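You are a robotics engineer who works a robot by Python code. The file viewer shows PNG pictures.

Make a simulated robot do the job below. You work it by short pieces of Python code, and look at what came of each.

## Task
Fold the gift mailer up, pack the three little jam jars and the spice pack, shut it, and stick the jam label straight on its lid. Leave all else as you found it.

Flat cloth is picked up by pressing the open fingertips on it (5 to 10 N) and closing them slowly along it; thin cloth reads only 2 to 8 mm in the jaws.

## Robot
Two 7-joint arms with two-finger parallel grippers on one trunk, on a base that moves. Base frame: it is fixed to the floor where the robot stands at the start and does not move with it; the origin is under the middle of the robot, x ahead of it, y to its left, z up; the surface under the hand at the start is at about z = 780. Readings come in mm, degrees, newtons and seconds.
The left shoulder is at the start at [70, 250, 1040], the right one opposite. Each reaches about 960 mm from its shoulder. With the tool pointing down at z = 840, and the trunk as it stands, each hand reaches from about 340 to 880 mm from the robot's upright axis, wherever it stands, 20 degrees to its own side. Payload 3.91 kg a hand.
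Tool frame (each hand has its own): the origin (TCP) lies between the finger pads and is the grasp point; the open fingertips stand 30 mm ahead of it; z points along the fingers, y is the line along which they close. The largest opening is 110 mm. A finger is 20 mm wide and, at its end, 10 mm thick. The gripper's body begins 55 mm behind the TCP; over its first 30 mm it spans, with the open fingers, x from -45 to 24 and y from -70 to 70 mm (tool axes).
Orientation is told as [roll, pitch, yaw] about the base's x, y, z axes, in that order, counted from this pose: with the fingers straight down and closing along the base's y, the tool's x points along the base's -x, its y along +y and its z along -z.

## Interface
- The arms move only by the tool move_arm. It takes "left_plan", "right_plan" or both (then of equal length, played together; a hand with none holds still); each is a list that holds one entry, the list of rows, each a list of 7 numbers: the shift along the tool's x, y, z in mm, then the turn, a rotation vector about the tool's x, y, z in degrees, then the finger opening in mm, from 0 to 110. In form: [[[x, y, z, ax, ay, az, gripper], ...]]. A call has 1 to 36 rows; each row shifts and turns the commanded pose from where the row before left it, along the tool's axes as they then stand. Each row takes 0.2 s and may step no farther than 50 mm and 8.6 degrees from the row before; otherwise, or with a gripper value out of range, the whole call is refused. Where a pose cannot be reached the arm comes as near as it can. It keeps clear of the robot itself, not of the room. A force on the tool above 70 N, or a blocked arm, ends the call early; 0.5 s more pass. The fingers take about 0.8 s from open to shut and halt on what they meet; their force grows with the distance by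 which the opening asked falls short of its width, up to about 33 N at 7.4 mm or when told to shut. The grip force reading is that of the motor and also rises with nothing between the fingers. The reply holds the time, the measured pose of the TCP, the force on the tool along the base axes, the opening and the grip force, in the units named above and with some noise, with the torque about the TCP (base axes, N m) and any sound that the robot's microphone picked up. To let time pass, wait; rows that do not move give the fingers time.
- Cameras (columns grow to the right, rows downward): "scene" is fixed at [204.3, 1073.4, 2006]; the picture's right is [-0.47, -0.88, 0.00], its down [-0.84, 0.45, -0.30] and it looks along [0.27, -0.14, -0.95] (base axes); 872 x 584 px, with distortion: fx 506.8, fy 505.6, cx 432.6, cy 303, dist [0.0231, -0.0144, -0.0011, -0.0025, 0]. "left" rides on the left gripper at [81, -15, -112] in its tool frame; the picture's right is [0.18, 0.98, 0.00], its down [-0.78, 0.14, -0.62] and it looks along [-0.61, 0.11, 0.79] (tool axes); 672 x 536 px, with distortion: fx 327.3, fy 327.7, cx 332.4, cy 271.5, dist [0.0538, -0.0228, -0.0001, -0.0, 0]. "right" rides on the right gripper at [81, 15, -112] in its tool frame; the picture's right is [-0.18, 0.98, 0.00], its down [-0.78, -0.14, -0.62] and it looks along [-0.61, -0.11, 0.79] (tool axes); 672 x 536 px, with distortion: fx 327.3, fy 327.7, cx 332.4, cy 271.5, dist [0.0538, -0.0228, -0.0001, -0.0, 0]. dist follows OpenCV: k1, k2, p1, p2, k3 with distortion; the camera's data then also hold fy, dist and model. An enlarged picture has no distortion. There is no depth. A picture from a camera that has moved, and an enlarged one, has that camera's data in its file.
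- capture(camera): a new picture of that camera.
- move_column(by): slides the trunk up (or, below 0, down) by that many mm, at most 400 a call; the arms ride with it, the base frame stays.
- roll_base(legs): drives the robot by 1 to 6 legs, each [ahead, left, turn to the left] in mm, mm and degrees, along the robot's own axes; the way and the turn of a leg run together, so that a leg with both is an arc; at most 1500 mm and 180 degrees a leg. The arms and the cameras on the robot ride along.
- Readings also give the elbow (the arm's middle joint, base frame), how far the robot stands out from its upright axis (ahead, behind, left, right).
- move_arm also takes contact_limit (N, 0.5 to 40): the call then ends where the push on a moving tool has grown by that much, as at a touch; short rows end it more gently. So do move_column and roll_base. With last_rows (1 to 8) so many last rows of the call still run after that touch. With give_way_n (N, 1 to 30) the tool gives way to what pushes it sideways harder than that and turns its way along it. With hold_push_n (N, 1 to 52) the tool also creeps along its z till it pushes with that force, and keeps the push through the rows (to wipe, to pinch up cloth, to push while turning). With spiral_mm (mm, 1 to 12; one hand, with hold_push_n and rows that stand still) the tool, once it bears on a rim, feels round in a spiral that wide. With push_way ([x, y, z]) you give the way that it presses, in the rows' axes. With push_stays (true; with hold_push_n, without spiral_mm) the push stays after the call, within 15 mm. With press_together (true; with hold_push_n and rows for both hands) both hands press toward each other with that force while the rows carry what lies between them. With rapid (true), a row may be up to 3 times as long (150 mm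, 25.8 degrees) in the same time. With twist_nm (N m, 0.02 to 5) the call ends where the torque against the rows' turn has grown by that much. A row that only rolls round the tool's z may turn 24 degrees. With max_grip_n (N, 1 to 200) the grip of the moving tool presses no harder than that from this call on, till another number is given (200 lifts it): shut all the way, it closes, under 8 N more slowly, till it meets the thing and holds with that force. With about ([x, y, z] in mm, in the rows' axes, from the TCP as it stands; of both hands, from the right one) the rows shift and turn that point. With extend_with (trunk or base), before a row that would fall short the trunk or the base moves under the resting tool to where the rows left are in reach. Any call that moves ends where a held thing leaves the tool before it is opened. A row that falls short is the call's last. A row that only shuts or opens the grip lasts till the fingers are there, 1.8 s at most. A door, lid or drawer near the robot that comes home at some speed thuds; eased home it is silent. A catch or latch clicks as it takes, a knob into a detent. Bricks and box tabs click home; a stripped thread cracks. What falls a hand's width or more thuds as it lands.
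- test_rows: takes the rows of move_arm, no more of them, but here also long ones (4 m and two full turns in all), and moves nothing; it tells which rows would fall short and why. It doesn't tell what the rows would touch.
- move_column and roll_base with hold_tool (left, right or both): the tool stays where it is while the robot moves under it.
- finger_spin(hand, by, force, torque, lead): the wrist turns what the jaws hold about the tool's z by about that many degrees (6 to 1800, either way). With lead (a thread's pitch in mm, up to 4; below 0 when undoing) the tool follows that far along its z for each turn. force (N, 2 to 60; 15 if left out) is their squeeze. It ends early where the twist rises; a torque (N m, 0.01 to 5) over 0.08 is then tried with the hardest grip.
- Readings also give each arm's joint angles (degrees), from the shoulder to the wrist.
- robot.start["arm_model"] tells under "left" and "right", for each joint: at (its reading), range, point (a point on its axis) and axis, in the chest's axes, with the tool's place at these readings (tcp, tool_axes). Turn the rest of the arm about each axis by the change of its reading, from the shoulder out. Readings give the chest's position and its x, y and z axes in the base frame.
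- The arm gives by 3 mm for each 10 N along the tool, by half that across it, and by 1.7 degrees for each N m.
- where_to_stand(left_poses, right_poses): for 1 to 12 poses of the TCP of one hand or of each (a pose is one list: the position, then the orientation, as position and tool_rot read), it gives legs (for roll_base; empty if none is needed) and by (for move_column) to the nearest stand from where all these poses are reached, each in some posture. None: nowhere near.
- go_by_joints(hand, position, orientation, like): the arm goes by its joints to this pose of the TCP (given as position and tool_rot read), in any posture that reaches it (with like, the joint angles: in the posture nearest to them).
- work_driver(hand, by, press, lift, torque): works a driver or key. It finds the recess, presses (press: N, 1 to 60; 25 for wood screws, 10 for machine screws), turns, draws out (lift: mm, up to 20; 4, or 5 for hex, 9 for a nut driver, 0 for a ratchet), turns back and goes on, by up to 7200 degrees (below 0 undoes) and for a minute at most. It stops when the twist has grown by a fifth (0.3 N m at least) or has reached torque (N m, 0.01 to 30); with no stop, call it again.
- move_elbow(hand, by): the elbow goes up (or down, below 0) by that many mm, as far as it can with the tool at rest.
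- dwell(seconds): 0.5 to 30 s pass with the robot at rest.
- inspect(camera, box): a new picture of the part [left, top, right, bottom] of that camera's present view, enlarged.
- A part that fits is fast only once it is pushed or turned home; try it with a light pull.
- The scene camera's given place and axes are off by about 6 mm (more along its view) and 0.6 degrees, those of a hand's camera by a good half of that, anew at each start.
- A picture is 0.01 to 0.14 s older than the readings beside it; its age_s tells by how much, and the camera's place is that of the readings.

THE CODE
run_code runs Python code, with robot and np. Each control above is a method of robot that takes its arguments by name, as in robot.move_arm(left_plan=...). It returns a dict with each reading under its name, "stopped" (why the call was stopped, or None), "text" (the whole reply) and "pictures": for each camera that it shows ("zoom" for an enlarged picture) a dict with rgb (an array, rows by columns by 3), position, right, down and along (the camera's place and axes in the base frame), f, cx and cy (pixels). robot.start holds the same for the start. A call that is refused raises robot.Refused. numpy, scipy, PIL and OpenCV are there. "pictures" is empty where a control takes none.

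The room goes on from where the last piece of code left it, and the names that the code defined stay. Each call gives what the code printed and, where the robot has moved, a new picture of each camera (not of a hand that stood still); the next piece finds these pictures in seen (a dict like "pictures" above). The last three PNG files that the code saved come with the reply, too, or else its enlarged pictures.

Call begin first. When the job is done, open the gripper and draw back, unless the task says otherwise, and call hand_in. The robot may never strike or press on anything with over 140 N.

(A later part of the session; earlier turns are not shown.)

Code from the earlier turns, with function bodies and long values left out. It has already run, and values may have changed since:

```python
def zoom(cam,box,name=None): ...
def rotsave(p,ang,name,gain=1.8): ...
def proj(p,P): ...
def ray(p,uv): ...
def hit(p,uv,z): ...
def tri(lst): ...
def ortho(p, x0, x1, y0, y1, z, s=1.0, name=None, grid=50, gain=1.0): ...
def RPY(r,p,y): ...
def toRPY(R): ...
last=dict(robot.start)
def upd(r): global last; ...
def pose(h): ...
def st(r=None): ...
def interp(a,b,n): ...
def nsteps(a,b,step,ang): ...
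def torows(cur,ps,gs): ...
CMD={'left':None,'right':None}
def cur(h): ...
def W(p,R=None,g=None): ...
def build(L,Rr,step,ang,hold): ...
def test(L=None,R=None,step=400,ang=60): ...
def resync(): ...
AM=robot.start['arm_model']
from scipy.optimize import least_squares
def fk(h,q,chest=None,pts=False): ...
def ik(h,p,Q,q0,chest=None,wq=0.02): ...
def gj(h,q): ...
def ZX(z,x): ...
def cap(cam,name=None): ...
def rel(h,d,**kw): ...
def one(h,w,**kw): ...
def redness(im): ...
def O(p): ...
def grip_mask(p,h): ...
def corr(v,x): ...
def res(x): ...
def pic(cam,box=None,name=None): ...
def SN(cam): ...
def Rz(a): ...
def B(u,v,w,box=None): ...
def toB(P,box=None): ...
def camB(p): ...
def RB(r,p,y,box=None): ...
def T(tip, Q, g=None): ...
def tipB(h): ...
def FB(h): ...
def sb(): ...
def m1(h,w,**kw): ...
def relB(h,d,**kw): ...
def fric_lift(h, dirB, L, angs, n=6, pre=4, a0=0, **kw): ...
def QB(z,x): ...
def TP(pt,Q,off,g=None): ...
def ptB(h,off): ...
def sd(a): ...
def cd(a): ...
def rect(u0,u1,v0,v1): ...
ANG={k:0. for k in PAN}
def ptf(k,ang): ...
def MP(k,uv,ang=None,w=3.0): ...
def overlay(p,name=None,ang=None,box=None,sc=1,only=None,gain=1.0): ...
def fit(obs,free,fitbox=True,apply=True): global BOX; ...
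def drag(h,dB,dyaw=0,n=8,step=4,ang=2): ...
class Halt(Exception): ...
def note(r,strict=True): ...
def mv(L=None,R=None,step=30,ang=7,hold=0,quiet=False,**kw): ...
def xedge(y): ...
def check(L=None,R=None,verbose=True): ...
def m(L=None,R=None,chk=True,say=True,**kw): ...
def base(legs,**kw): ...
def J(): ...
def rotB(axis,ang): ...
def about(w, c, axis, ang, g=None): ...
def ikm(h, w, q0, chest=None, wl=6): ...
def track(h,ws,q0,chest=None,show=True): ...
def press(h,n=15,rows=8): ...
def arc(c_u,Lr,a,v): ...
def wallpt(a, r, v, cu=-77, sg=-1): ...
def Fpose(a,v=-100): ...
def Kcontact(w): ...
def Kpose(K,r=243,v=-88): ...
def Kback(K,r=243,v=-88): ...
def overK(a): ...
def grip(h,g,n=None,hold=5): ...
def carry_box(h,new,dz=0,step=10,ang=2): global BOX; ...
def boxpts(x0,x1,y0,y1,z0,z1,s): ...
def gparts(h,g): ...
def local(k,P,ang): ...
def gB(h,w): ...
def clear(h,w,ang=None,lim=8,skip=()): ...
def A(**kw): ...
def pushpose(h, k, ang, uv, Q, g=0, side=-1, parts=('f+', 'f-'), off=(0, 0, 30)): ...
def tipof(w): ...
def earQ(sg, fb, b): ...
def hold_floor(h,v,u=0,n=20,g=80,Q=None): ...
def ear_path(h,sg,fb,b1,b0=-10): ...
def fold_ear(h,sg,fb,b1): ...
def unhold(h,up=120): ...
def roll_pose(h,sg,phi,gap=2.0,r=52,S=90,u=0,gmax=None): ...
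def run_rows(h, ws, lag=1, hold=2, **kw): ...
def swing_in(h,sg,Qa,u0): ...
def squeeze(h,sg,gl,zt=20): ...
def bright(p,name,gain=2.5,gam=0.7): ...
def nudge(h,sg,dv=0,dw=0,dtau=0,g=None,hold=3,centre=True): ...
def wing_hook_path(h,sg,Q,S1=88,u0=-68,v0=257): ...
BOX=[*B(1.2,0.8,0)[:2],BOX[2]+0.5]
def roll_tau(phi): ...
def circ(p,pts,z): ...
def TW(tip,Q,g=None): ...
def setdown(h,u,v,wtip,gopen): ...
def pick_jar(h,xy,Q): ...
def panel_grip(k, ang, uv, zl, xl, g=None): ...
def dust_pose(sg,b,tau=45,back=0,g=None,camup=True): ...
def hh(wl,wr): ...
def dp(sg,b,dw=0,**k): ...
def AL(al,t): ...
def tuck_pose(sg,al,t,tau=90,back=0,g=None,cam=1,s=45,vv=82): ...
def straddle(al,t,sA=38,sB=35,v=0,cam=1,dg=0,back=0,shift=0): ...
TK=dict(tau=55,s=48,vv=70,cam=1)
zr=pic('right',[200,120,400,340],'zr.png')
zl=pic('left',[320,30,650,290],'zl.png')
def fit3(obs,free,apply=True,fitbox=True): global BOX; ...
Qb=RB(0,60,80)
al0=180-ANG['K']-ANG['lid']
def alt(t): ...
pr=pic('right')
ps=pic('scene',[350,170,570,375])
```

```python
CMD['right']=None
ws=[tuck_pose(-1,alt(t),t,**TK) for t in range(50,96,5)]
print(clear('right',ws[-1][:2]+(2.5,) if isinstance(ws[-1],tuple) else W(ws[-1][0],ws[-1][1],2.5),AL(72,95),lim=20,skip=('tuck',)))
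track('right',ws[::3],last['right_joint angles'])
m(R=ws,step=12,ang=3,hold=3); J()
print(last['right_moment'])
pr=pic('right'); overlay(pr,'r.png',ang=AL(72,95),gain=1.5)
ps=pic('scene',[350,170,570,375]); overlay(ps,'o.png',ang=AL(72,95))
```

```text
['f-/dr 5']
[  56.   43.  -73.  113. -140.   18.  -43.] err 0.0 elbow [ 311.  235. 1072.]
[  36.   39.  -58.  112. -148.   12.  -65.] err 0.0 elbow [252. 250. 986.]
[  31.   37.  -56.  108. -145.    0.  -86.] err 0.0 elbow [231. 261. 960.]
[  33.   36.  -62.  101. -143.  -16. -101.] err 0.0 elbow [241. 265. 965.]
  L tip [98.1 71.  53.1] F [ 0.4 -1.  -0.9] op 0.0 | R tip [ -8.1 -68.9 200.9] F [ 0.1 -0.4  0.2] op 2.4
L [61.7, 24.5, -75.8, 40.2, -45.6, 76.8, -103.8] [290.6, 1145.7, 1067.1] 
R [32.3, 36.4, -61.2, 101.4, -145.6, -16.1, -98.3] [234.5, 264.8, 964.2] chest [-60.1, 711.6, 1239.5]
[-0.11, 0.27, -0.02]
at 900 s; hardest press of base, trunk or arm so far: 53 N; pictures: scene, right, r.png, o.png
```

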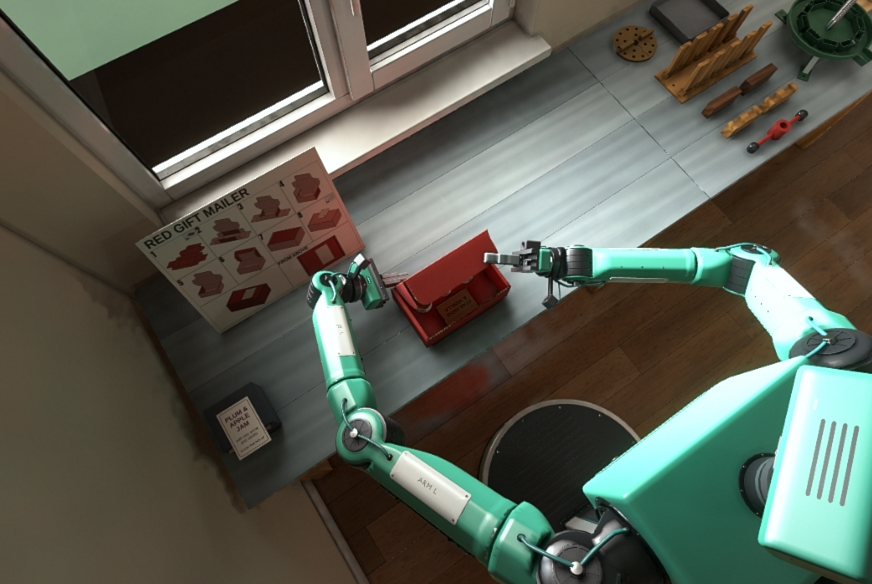

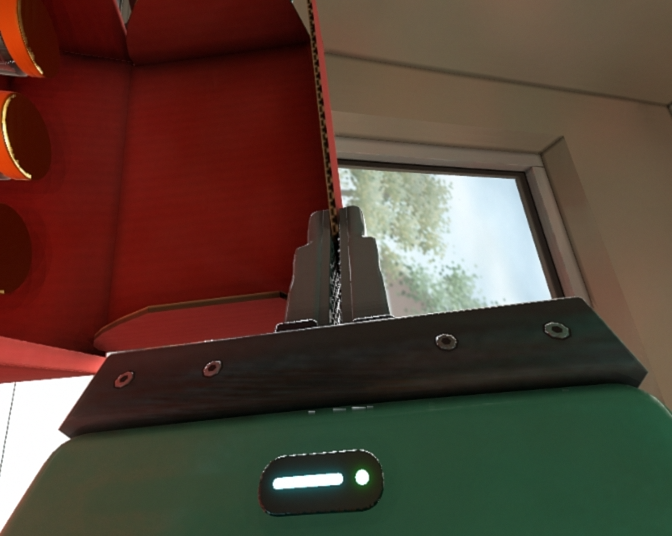

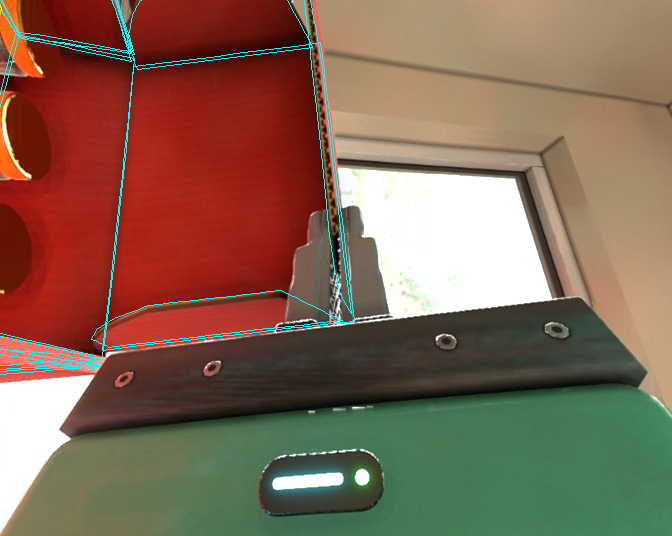

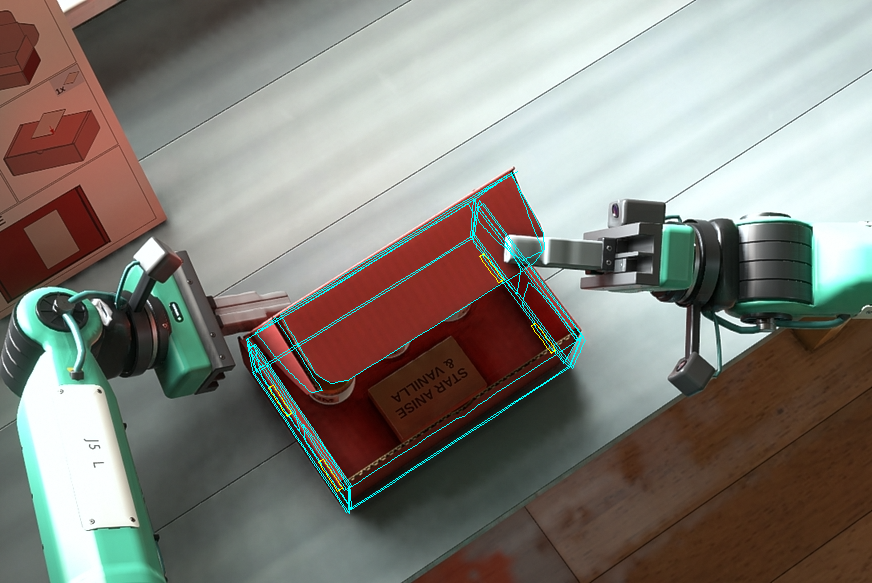

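```python
CMD['right']=None
m(R=[tuck_pose(-1,72+(95-t)/42*10,t,**TK) for t in np.linspace(90,53,8)],step=12,ang=3.5,hold=3)
print(last['right_moment'])
grip('right',34)
CMD['right']=None
m(R=[tuck_pose(-1,82,53,back=75,**TK)],step=15,hold=2)
pr=pic('right'); overlay(pr,'r.png',ang=AL(84,50),gain=1.5)
ps=pic('scene',[350,170,570,375]); overlay(ps,'o.png',ang=AL(84,50))
```

```text
L tip [98.2 71.2 53. ] F [-0.5  0.1  0. ] op 0.0 | R tip [ 21.4 -71.5 249. ] F [ 1.1  0.3 -0.2] op 2.3
[-0.09, 0.14, -0.09]
  L tip [98.  71.1 53.1] F [ 0.3 -0.3 -0.1] op 0.0 | R tip [ 19.8 -70.9 250.8] F [-0.   0.6  0.3] op 34.4
  grip 34.4 0.1
  L tip [98.2 71.  53. ] F [-0.3  0.   0.7] op 0.0 | R tip [ -17.7 -131.1  268.3] F [-0.5  0.   0.2] op 34.4
at 907 s; hardest press of base, trunk or arm so far: 53 N; pictures: scene, right, r.png, o.png
```

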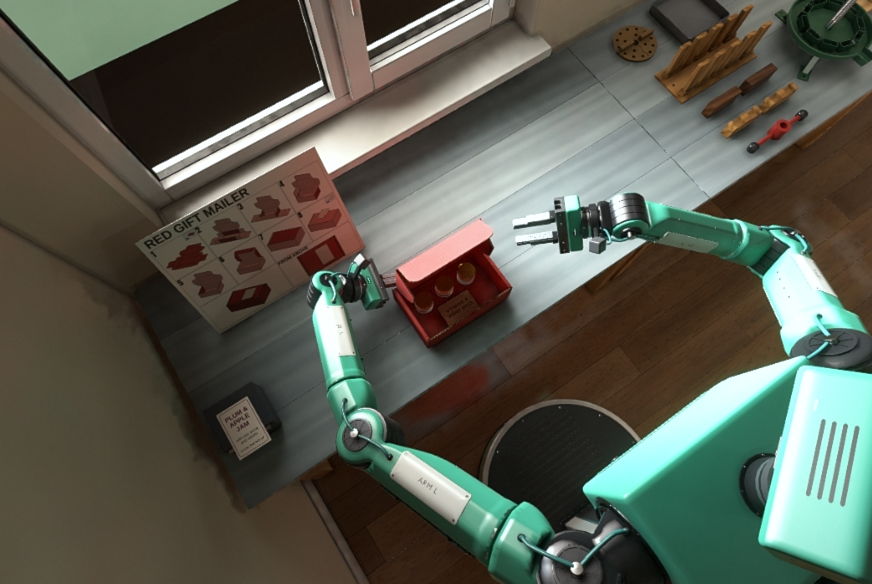

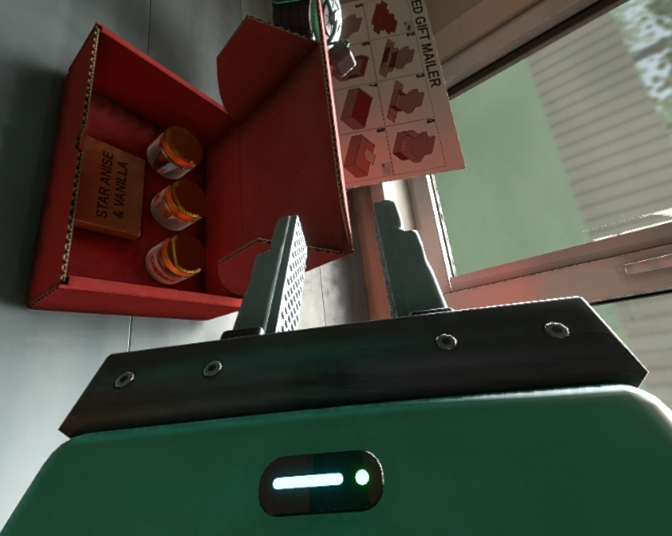

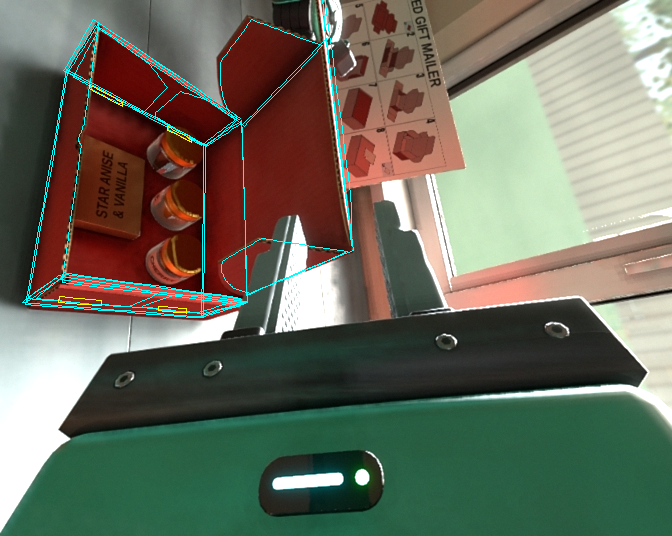

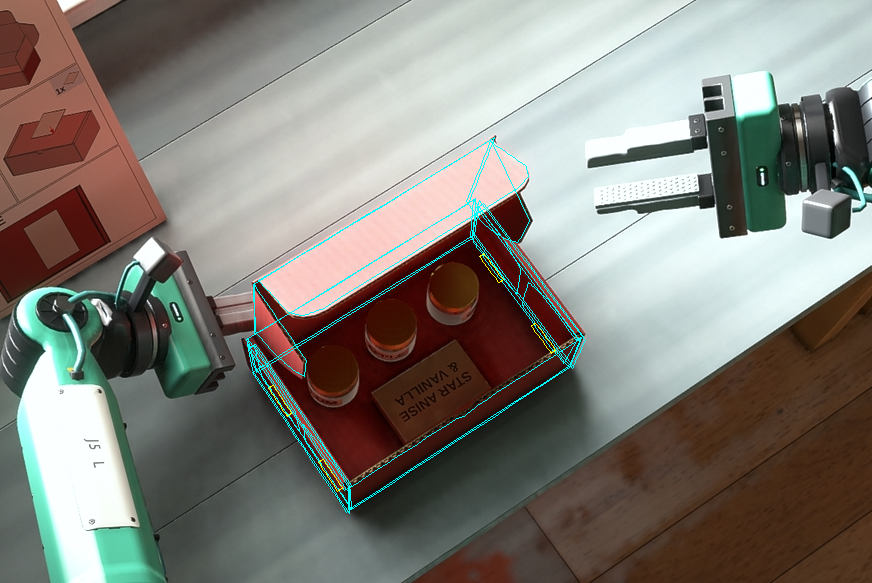

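```python
ANG.update(AL(84,50))
zr=pic('right',[10,0,400,330],'zr.png'); overlay(zr,'zro.png',gain=1.8)
def lidpush(al,zang,sA=38,g=110,v=45,cam=1,gap=0,t=50):
    PA=MP('lid',(303-sA,v),AL(al,t),w=-gap); z=np.array([cd(zang),0,sd(zang)]); d=np.array([-z[2],0,z[0]])
    return T(PA-d*g/2,QB(z,[0,cam,0]),g)
wl=W(*pose('left'),0)
for cam in (1,-1):
    ws=[lidpush(84,-112,cam=cam,gap=10),lidpush(70,-114,cam=cam),lidpush(55,-118,cam=cam)]+[straddle(a,t,v=45,cam=cam) for a,t in [(52,52),(48,70),(46,90),(44,110),(32,110),(20,110)]]
    up=W(ws[0][0]-ws[0][1][:,2]*90,ws[0][1],110); pre=T([0,-130,360],ws[0][1],110)
    print(cam,[round(hh(wl,w)) for w in [up]+ws],check(R=[pre,up]+ws),clear('right',ws[0],lim=25),clear('right',up,lim=25))
```

```text
TEST(26 rows): right hand would fall short: row 14 (row 14: joint 2 at its end (1 is at the shoulder); short by 12.0 mm and 0.0 degrees; another posture of the arm reaches the last pose; with extend_with the robot looks for a place from which the rows are in reach)
1 [87, 71, 71, 71, 56, 72, 82, 93, 101, 104] False ['f+/lid 10', 'f-/tuck 13'] []
TEST(30 rows): right hand would fall short: row 10, 11, 12, 13, 14, 15, 16, 17, 18, 19, 20, 21, 22, 23, 24, 25, 26, 27, 28, 29, 30 (row 10: joint 6, 7 at its end (1 is at the shoulder); short by 6.0 mm and 8.0 degrees; another posture of the arm reaches the last pose; with extend_with the robot looks for a place from which the rows are in reach)
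-1 [87, 71, 71, 71, 64, 72, 82, 93, 101, 104] False ['f+/tuck 13', 'f-/lid 10'] []
at 907 s; hardest press of base, trunk or arm so far: 53 N; pictures: scene, zr.png, zro.png
```

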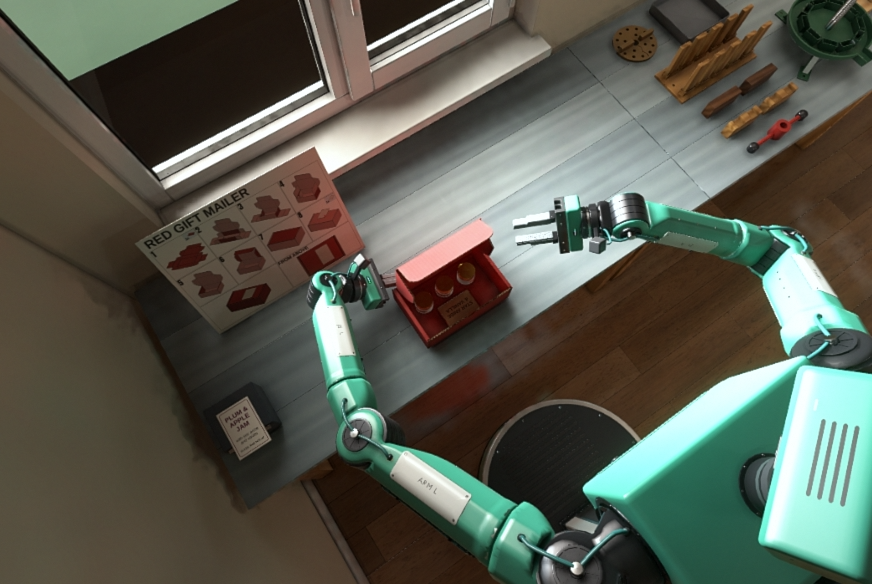

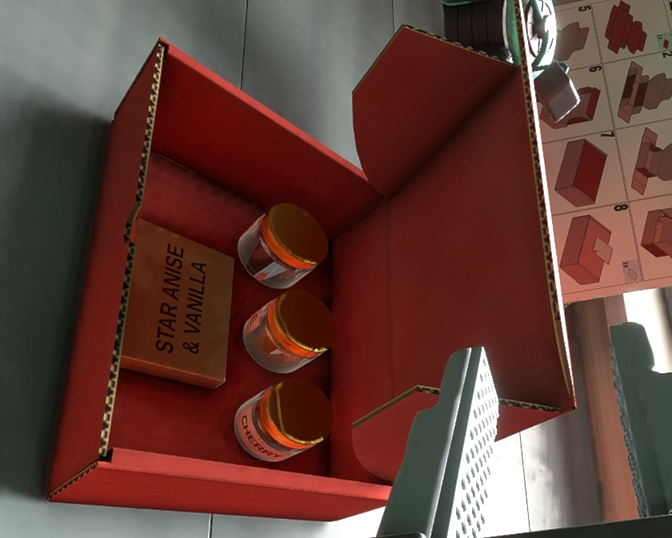

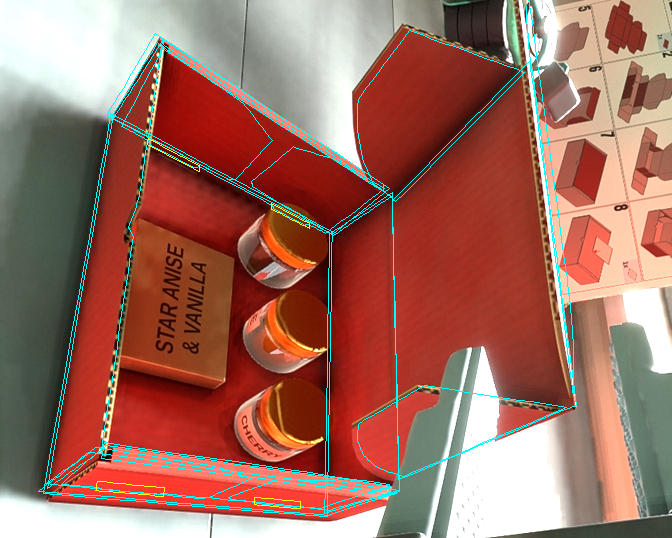

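```python
ANG['K']=87.5; ANG.update(AL(83.3,50))
w0=lidpush(83.3,-114,gap=10,v=-170); w1=lidpush(83.3,-114,gap=10,v=35)
ws=[lidpush(70,-114,v=35),lidpush(55,-118,v=35)]+[straddle(a,t,v=35) for a,t in [(52,52),(48,70),(46,90),(44,110),(32,110),(20,110)]]
pre=T([-5,-190,270],RB(-10,25,-90),110)
print(check(R=[pre,w0,w1]+ws))
for v in (-170,-125,-110,0,35): print(v,clear('right',lidpush(83.3,-114,gap=10,v=v),lim=25))
print(clear('right',pre,lim=40))
track('right',[pre,w0,w1]+ws,last['right_joint angles']); print(AM['right']['range'])
```

```text
True
-170 []
-125 ['f+/lid 11', 'f+/dr 12', 'f-/tuck 22']
-110 ['f+/lid 10', 'f+/dr 12', 'f-/tuck 15']
0 ['f+/lid 10', 'f-/tuck 12']
35 ['f+/lid 10', 'f-/tuck 12']
[]
[ 70.  35. -58.  90. -83.  96. -38.] err 0.0 elbow [ 373.  289. 1132.]
[ 83.  18. -84.  64. -80. 107. -41.] err 0.0 elbow [ 424.  403. 1195.]
[ 86. -12. -90.  34. -75. 104. -42.] err 0.0 elbow [ 406.  607. 1214.]
[ 87.  -6. -94.  49. -70.  99. -34.] err 0.0 elbow [ 418.  569. 1218.]
[ 87.  -5. -97.  52. -64.  98. -32.] err 0.0 elbow [ 420.  562. 1217.]
[  87.   -7. -100.   48.  -63.   97.  -36.] err 0.0 elbow [ 417.  574. 1216.]
[  90.   -2. -103.   63.  -71.   85.  -27.] err 0.0 elbow [ 425.  540. 1233.]
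[  92.    0. -105.   74.  -81.   78.  -18.] err 0.0 elbow [ 427.  524. 1245.]
[  93.    2. -107.   82.  -93.   73.   -9.] err 0.0 elbow [ 428.  516. 1253.]
[  92.    2. -110.   91. -109.   71.    6.] err 0.0 elbow [ 429.  514. 1244.]
[  89.    0. -114.   96. -127.   73.   19.] err 0.0 elbow [ 427.  524. 1224.]
[[-66.0, 170.0], [-23.0, 147.0], [-147.0, 147.0], [2.0, 144.0], [-164.0, 164.0], [-115.0, 115.0], [-172.0, 172.0]]
at 907 s; hardest press of base, trunk or arm so far: 53 N; pictures: scene
```

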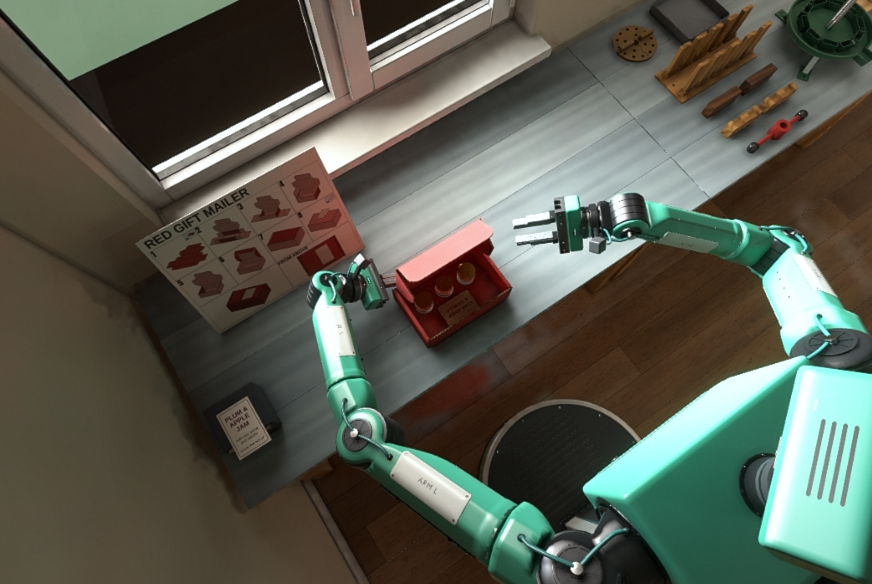

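```python
VV=58
w1=lidpush(83.3,-112,gap=9,v=VV)
ws=[lidpush(83.3,-112,v=VV),lidpush(70,-114,v=VV),lidpush(55,-117,v=VV)]+[straddle(a,t,v=VV) for a,t in [(52,52),(48,70),(46,90),(44,110),(32,110),(20,110)]]
ok=check(R=[pre,w0,w1]+ws); print(ok,[round(hh(wl,w)) for w in [w1]+ws],clear('right',w1,lim=25))
if ok:
    CMD['right']=None
    m(R=[pre,w0],step=25,hold=2)
    CMD['right']=None
    m(R=[w0,w1],step=20,hold=2)
    pr=pic('right'); overlay(pr,'r.png',gain=1.5)
    ps=pic('scene',[350,170,570,375]); overlay(ps,'o.png')
```

```text
True [61, 62, 61, 62, 52, 63, 74, 87, 91, 94] ['f+/lid 9', 'f-/tuck 13']
  L tip [98.8 70.4 51.2] F [-0.6  1.2  0.5] op 0.0 | R tip [  27.8 -169.8  214.3] F [-0.8 -1.1  0.6] op 109.5
  L tip [98.8 70.6 51.1] F [-0.1  0.3 -0.2] op 0.0 | R tip [ 26.8  59.7 209.3] F [ 0.4 -0.5 -1.1] op 109.5
at 916 s; hardest press of base, trunk or arm so far: 53 N; pictures: scene, right, r.png, o.png
```

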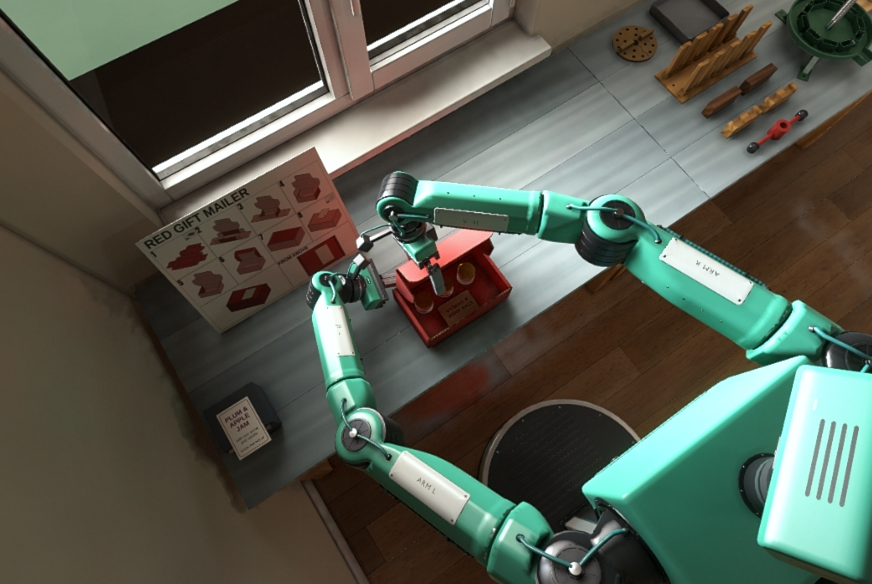

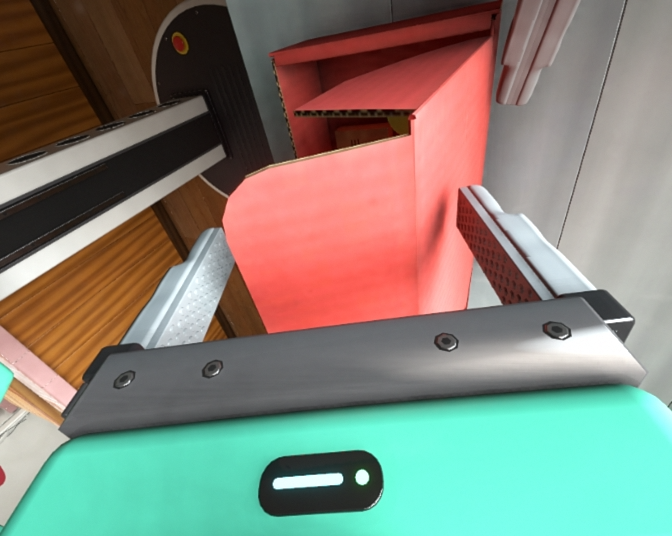

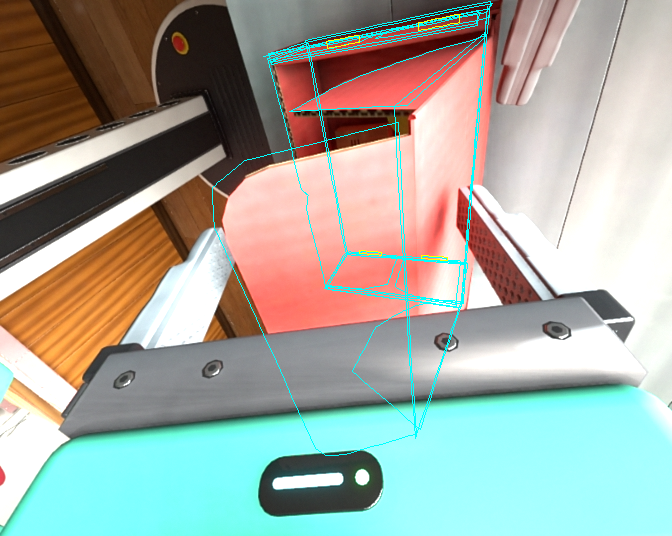

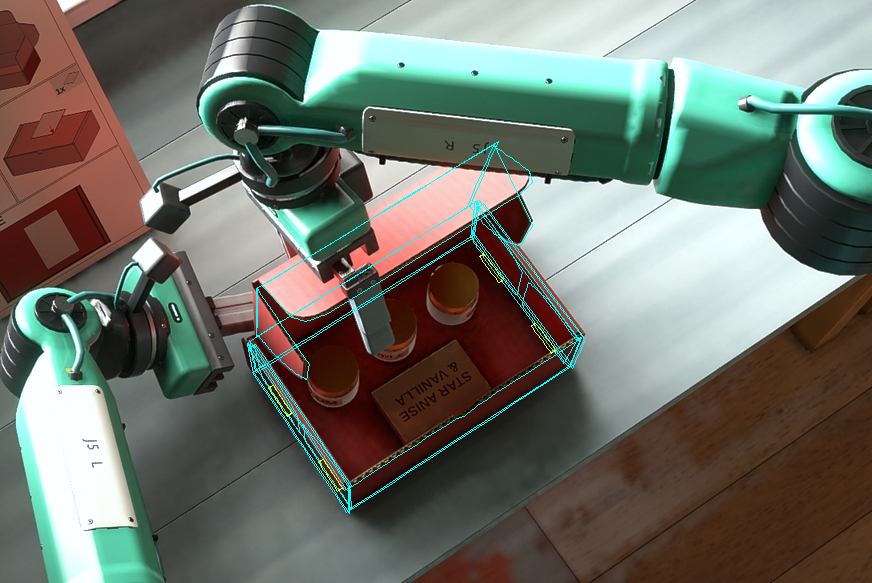

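```python
CMD['right']=None
m(R=[lidpush(a,z,v=VV) for a,z in ((83,-112),(76,-113),(69,-114),(62,-115.5),(55,-117))],step=8,ang=3,hold=3)
print(last['right_mean force'])
pr=pic('right'); overlay(pr,'r.png',ang=AL(55,50),gain=1.2)
ps=pic('scene',[350,170,570,375]); overlay(ps,'o.png',ang=AL(55,50))
pl=pic('left',name='l.png')
```

```text
L tip [98.8 70.6 51.1] F [-0.   0.8 -0.6] op 0.0 | R tip [-32.2  55.7 194.4] F [ 1.2 -0.8  2.7] op 109.6
[1.48, -0.34, 1.4]
at 919 s; hardest press of base, trunk or arm so far: 53 N; pictures: scene, right, r.png, o.png, l.png
```

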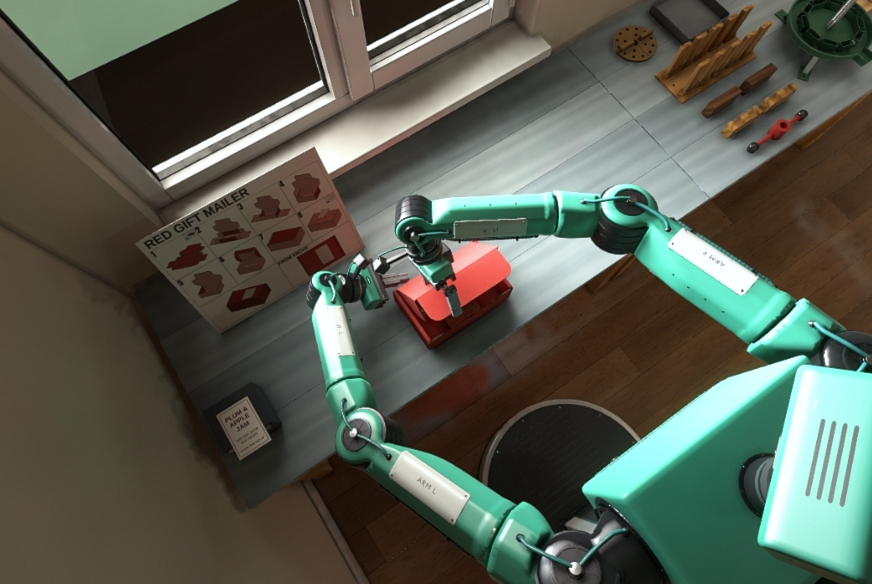

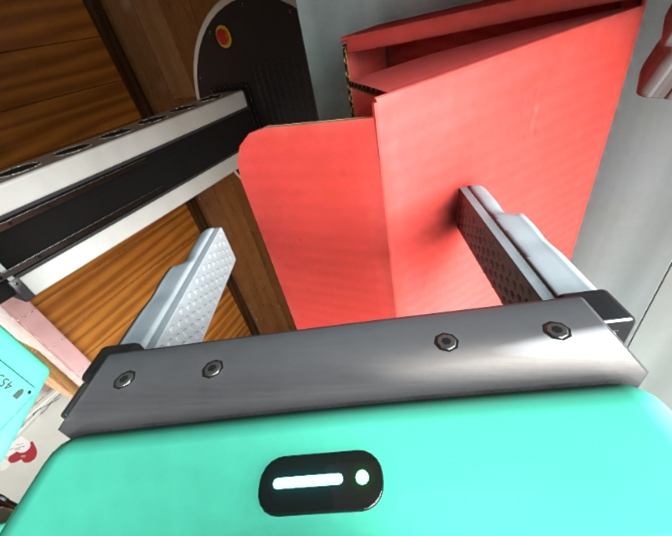

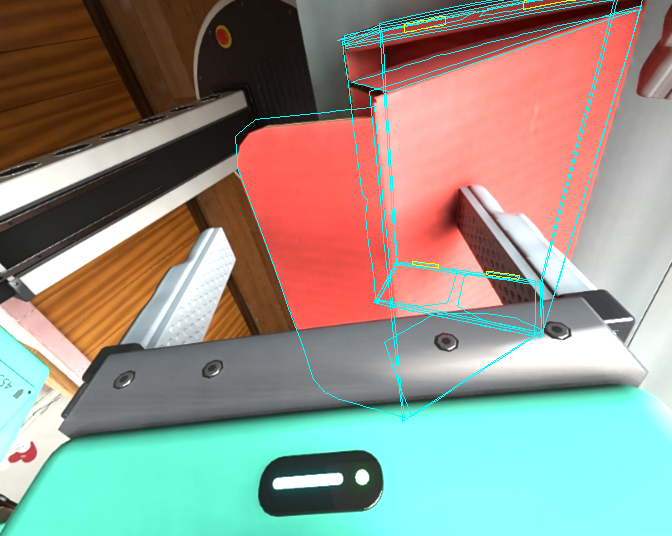

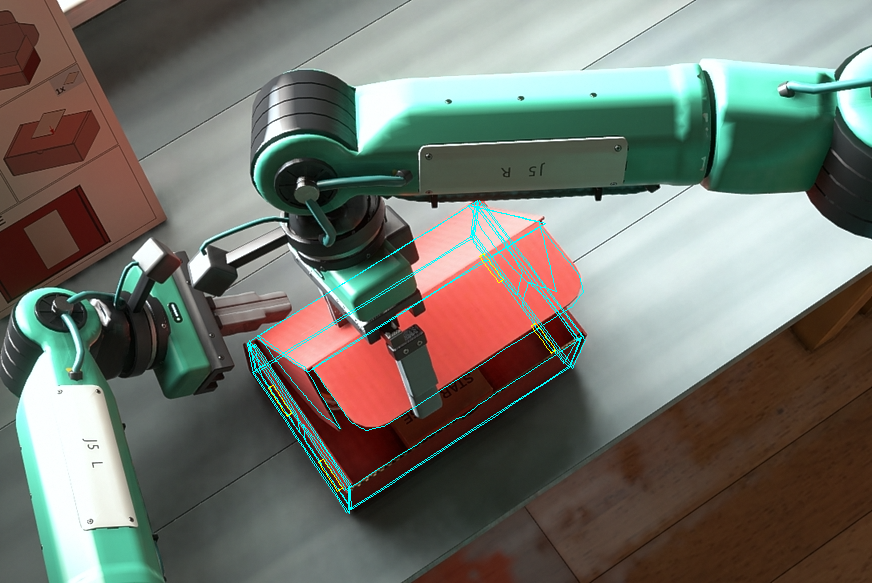

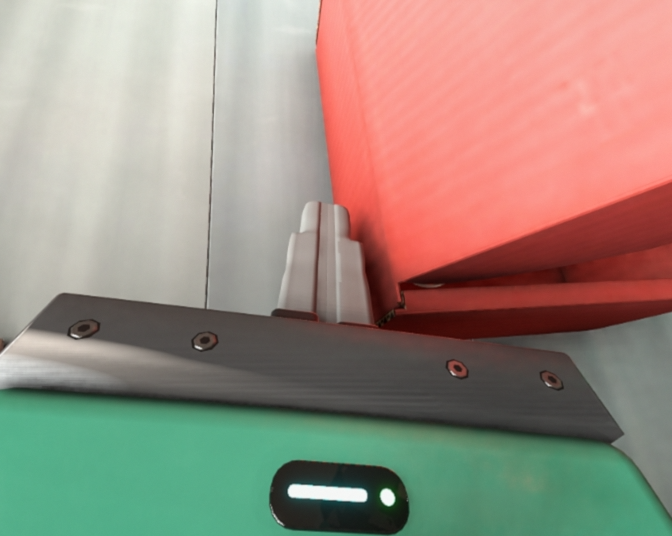

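```python
ANG['K']=89
print(clear('left',W(*pose('left'),0),AL(55,50),lim=12))
CMD['left']=None
relB('left',[-4,0,1],step=5,hold=2)
CMD['right']=None
m(R=[straddle(53,50,v=VV-2,dg=22,shift=-11)],step=8,ang=3,hold=2)
m(R=[straddle(52,50,v=VV-2)],step=6,ang=3,hold=3)
def rowsR(seq,hold=3,**k):
    ws=[straddle(a,t,v=VV-2,**k) for a,t in seq]
    print([round(w[2],1) for w in ws])
    return m(R=ws,step=30,ang=8.3,hold=hold)
rowsR([(51,64),(50,76),(49,86)])
print(last['right_mean force'],last['left_mean force'])
pr=pic('right'); overlay(pr,'r.png',ang=AL(49,86),gain=1.1)
ps=pic('scene',[350,170,570,375]); overlay(ps,'o.png',ang=AL(49,86))
```

```text
['f+/K 7', 'f+/lid 8']
  L tip [94.4 72.4 52.9] F [0.5 0.2 0.1] op 0.0 | R tip [-32.3  55.9 194.4] F [0.  0.1 1.6] op 109.6
  L tip [94.5 72.1 53.1] F [0.4 0.4 0.4] op 0.0 | R tip [-26.9  55.4 189.6] F [ 2.3  0.6 -0.4] op 89.5
  L tip [94.2 72.1 53.2] F [ 0.8 -0.1 -0.3] op 0.0 | R tip [-20.   56.4 182.1] F [-0.3  0.1  2. ] op 68.1
[np.float64(63.5), np.float64(59.4), np.float64(55.5)]
  L tip [94.  71.5 53.4] F [ 0.3 -0.1  0.2] op 0.0 | R tip [-22.9  55.7 167.5] F [-1.4 -0.7  3.3] op 55.9
[-1.93, 0.21, 2.93] [-0.22, 0.01, -0.14]
at 923 s; hardest press of base, trunk or arm so far: 53 N; pictures: scene, right, left, r.png, o.png
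```

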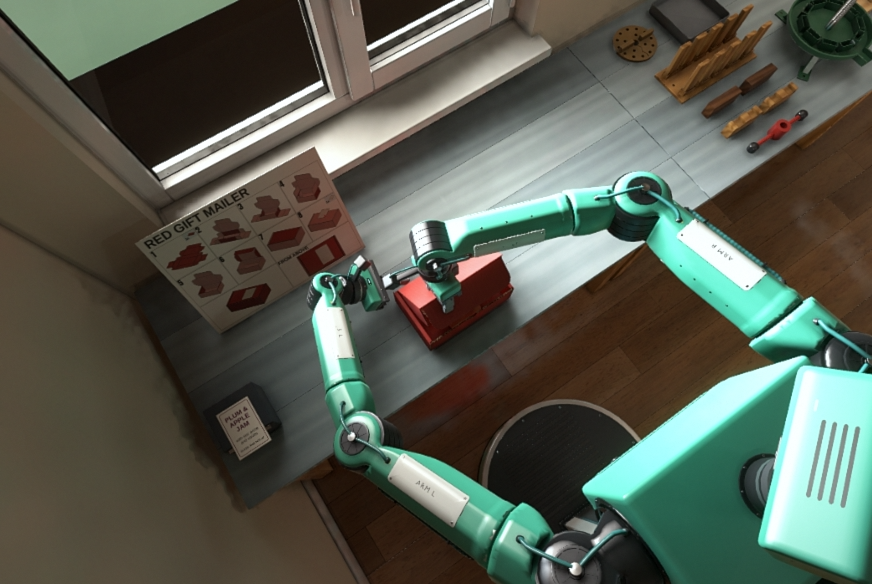

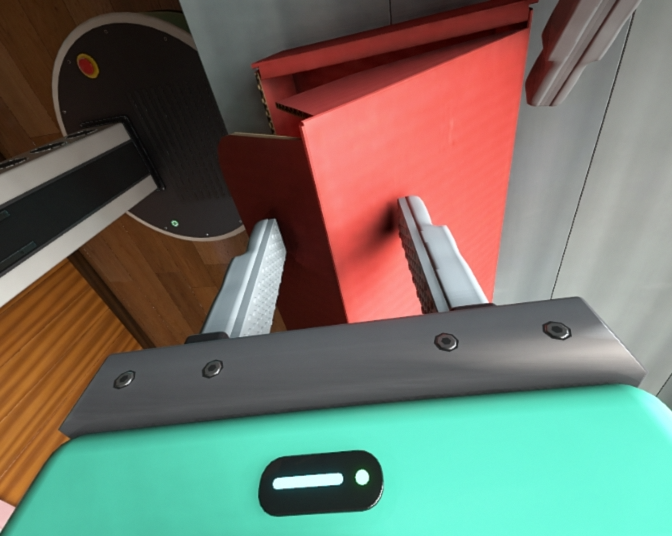

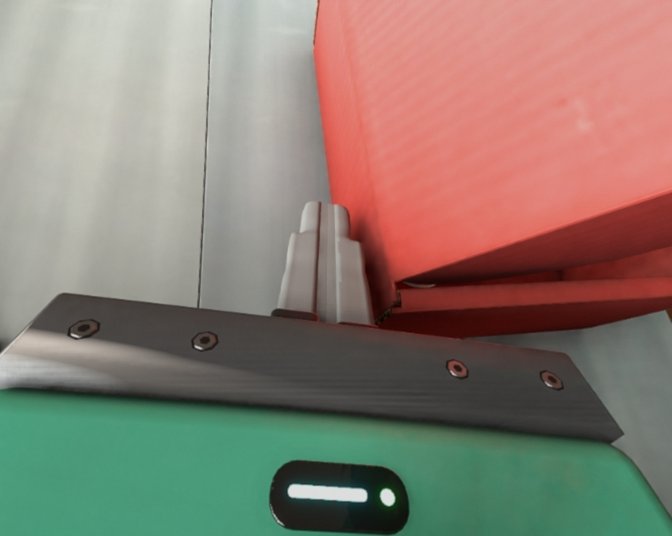

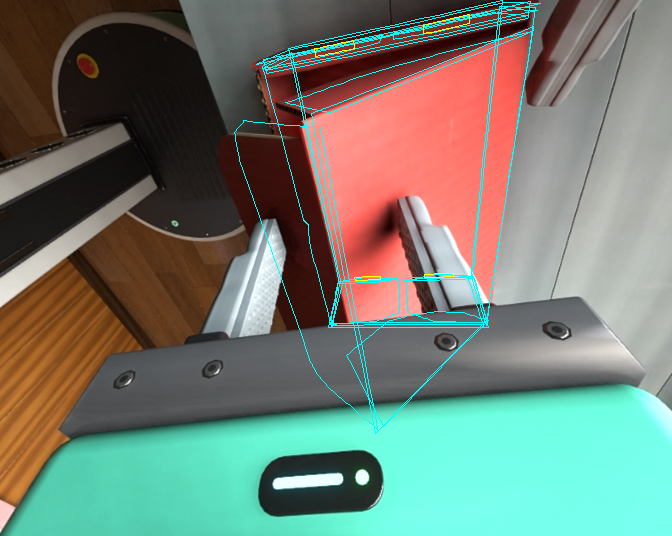

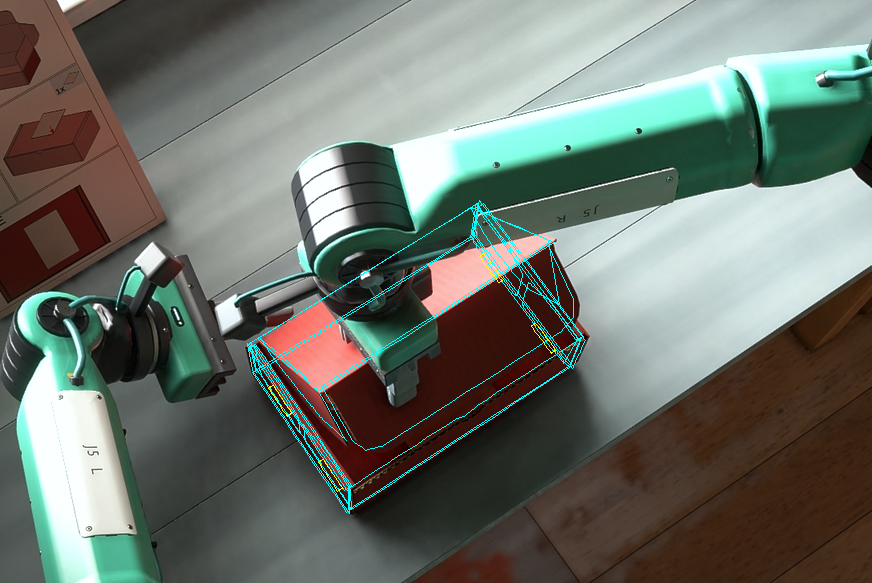

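```python
ANG.update(AL(49,86))
zr=pic('right',[200,0,560,200],'zr.png')
zs=pic('scene',[385,250,525,360],'zs.png')
```

```text
at 923 s; hardest press of base, trunk or arm so far: 53 N; pictures: zr.png, zs.png
```

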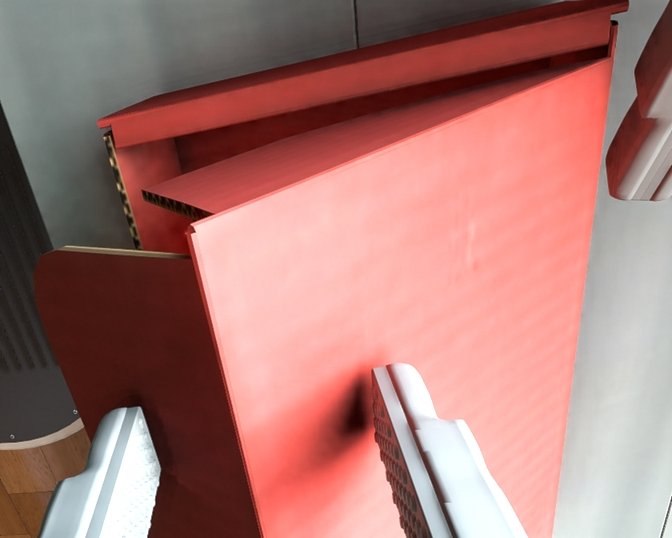

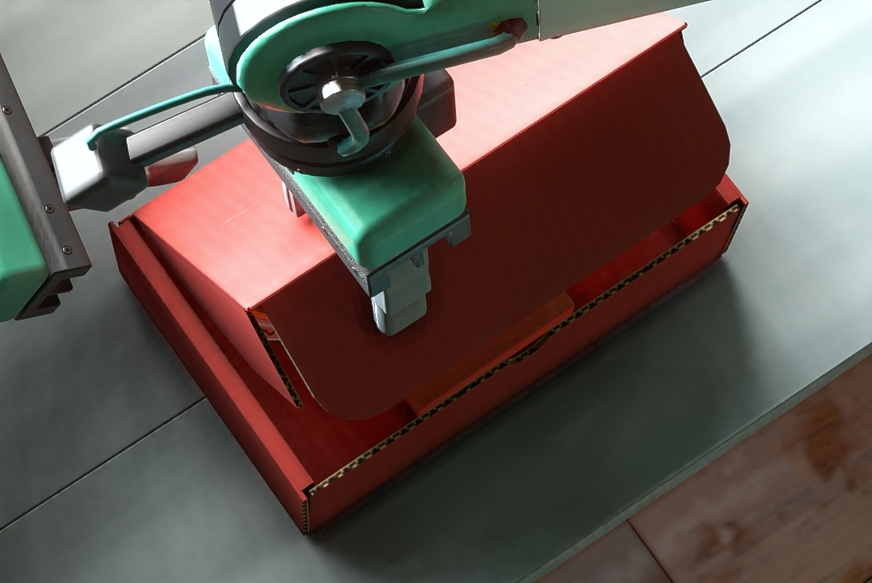

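```python
fit3([(zr,'Sl',(-78.5,198,0),(97,122)),(zr,'Sl',(78.5,198,0),(628,3)),(zr,'F',(-153,119,1.5),(108,133)),(zr,'K',(152.5,119,1.5),(614,22)),(zr,'lid',(303,111,0),(192,228)),(zr,'tuck',(355,106,1.5),(66,247)),(zr,'dl',(273,177.5,1.5),(143,194)),(zr,'lid',(152.5,111,0),(612,58)),
 (zs,'F',(-153,119,1.5),(310,492)),(zs,'F',(-153,-119,1.5),(742,205)),(zs,'lid',(303,111,0),(250,310)),(zs,'lid',(303,-111,0),(686,25)),(zs,'tuck',(355,106,1.5),(319,402)),(zs,'K',(152.5,119,1.5),(120,222)),(zs,'dl',(273,177.5,1.5),(300,407)),(zs,'floor',(-77,122,0),(306,534))],['K','F','lid','tuck','dl'])
overlay(zr,'zro.png'); overlay(zs,'zso.png',gain=1.5)
print('alpha',180-ANG['K']-ANG['lid'])
def contacts(h='right'):
    p,Q=pose(h); g=last[h+'_opening']; o=[]
    for s in (1,-1):
        P=toB(p+30*Q[:,2]+s*g/2*Q[:,1])
        for k in ('lid','tuck'):
            R,t=ptf(k,ANG); L=R.T@(P-t); o.append((k,s,round(L[0]-303,1),round(L[2],1)))
    return o
print(contacts(), clear('left',W(*pose('left'),0),lim=15))
```

```text
box [536.2 836.6   6.3] {'K': 90.6, 'F': 89.9, 'lid': 40.6, 'tuck': 86.0, 'dl': 93.0} res [1.  1.2 0.9 1.  0.8 1.6 0.9 0.4 0.4 1.2 1.1 0.6 1.2 0.4 0.6 0.5]
alpha 48.79108043121298
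[('lid', 1, np.float64(-39.5), np.float64(-2.8)), ('tuck', 1, np.float64(-7.0), np.float64(40.6)), ('lid', -1, np.float64(3.2), np.float64(33.3)), ('tuck', -1, np.float64(31.9), np.float64(0.5))] ['f+/K 7', 'f+/lid 7', 'f+/eKl 13', 'f+/Sl 11', 'f+/Tl 15', 'f+/Il 15', 'f+/dl 13']
at 923 s; hardest press of base, trunk or arm so far: 53 N; pictures: zro.png, zso.png
```

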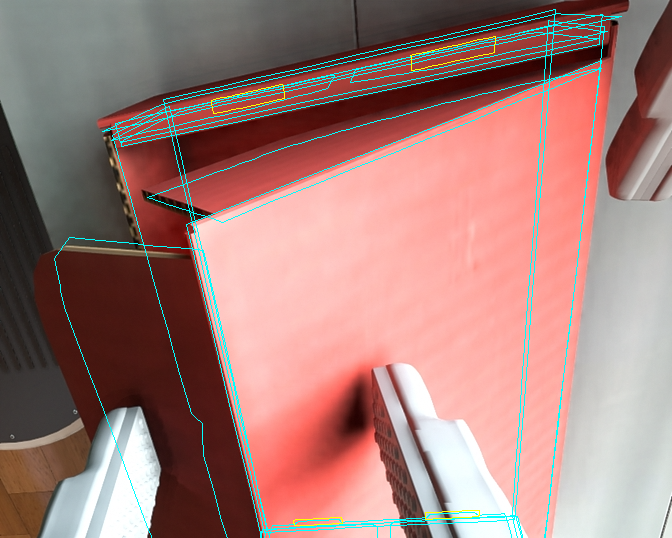

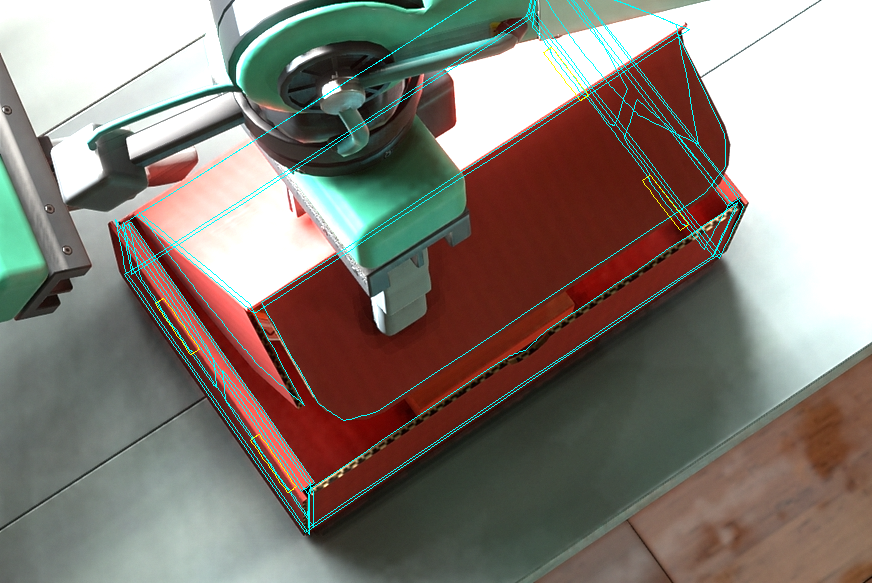

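```python
CMD['left']=None
relB('left',[-5.5,0,0],step=5,hold=2)
ANG['K']=90
CMD['right']=None
SS=dict(sA=39.5,sB=32)
rowsR([(47.5,94),(46.5,102),(45,110)],**SS)
m(R=[straddle(a,110,v=VV-2,**SS) for a in (42,39,36)],step=6,ang=3,hold=3)
print(last['right_mean force'],last['left_mean force'],last['right_grip_force'])
ANG.update(AL(36,110))
zr=pic('right',[200,0,560,260],'zr.png')
zs=pic('scene',[385,250,525,360],'zs.png')
overlay(zr,'zro.png'); print(contacts())
```

```text
L tip [90.  70.2 52.9] F [-0.3  0.3  0.3] op 0.0 | R tip [-21.3  57.6 167.4] F [-2.3 -0.5  2.9] op 56.2
[np.float64(51.3), np.float64(47.7), np.float64(43.9)]
  L tip [90.3 70.3 53.4] F [1.6 0.4 0.3] op 0.0 | R tip [-22.9  57.  155.7] F [-5.1  1.   4.5] op 44.2
  L tip [90.4 70.2 53.4] F [ 2.6 -0.5  1.9] op 0.0 | R tip [-34.7  56.5 139.1] F [-3.4  0.4  3.6] op 43.9
[-4.11, -0.63, 2.95] [1.64, 0.23, 0.72] 2.1
[('lid', 1, np.float64(-38.6), np.float64(0.9)), ('tuck', 1, np.float64(12.7), np.float64(38.0)), ('lid', -1, np.float64(-8.6), np.float64(32.9)), ('tuck', -1, np.float64(32.4), np.float64(-1.2))]
at 927 s; hardest press of base, trunk or arm so far: 53 N; pictures: scene, right, left, zr.png, zs.png, zro.png
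```

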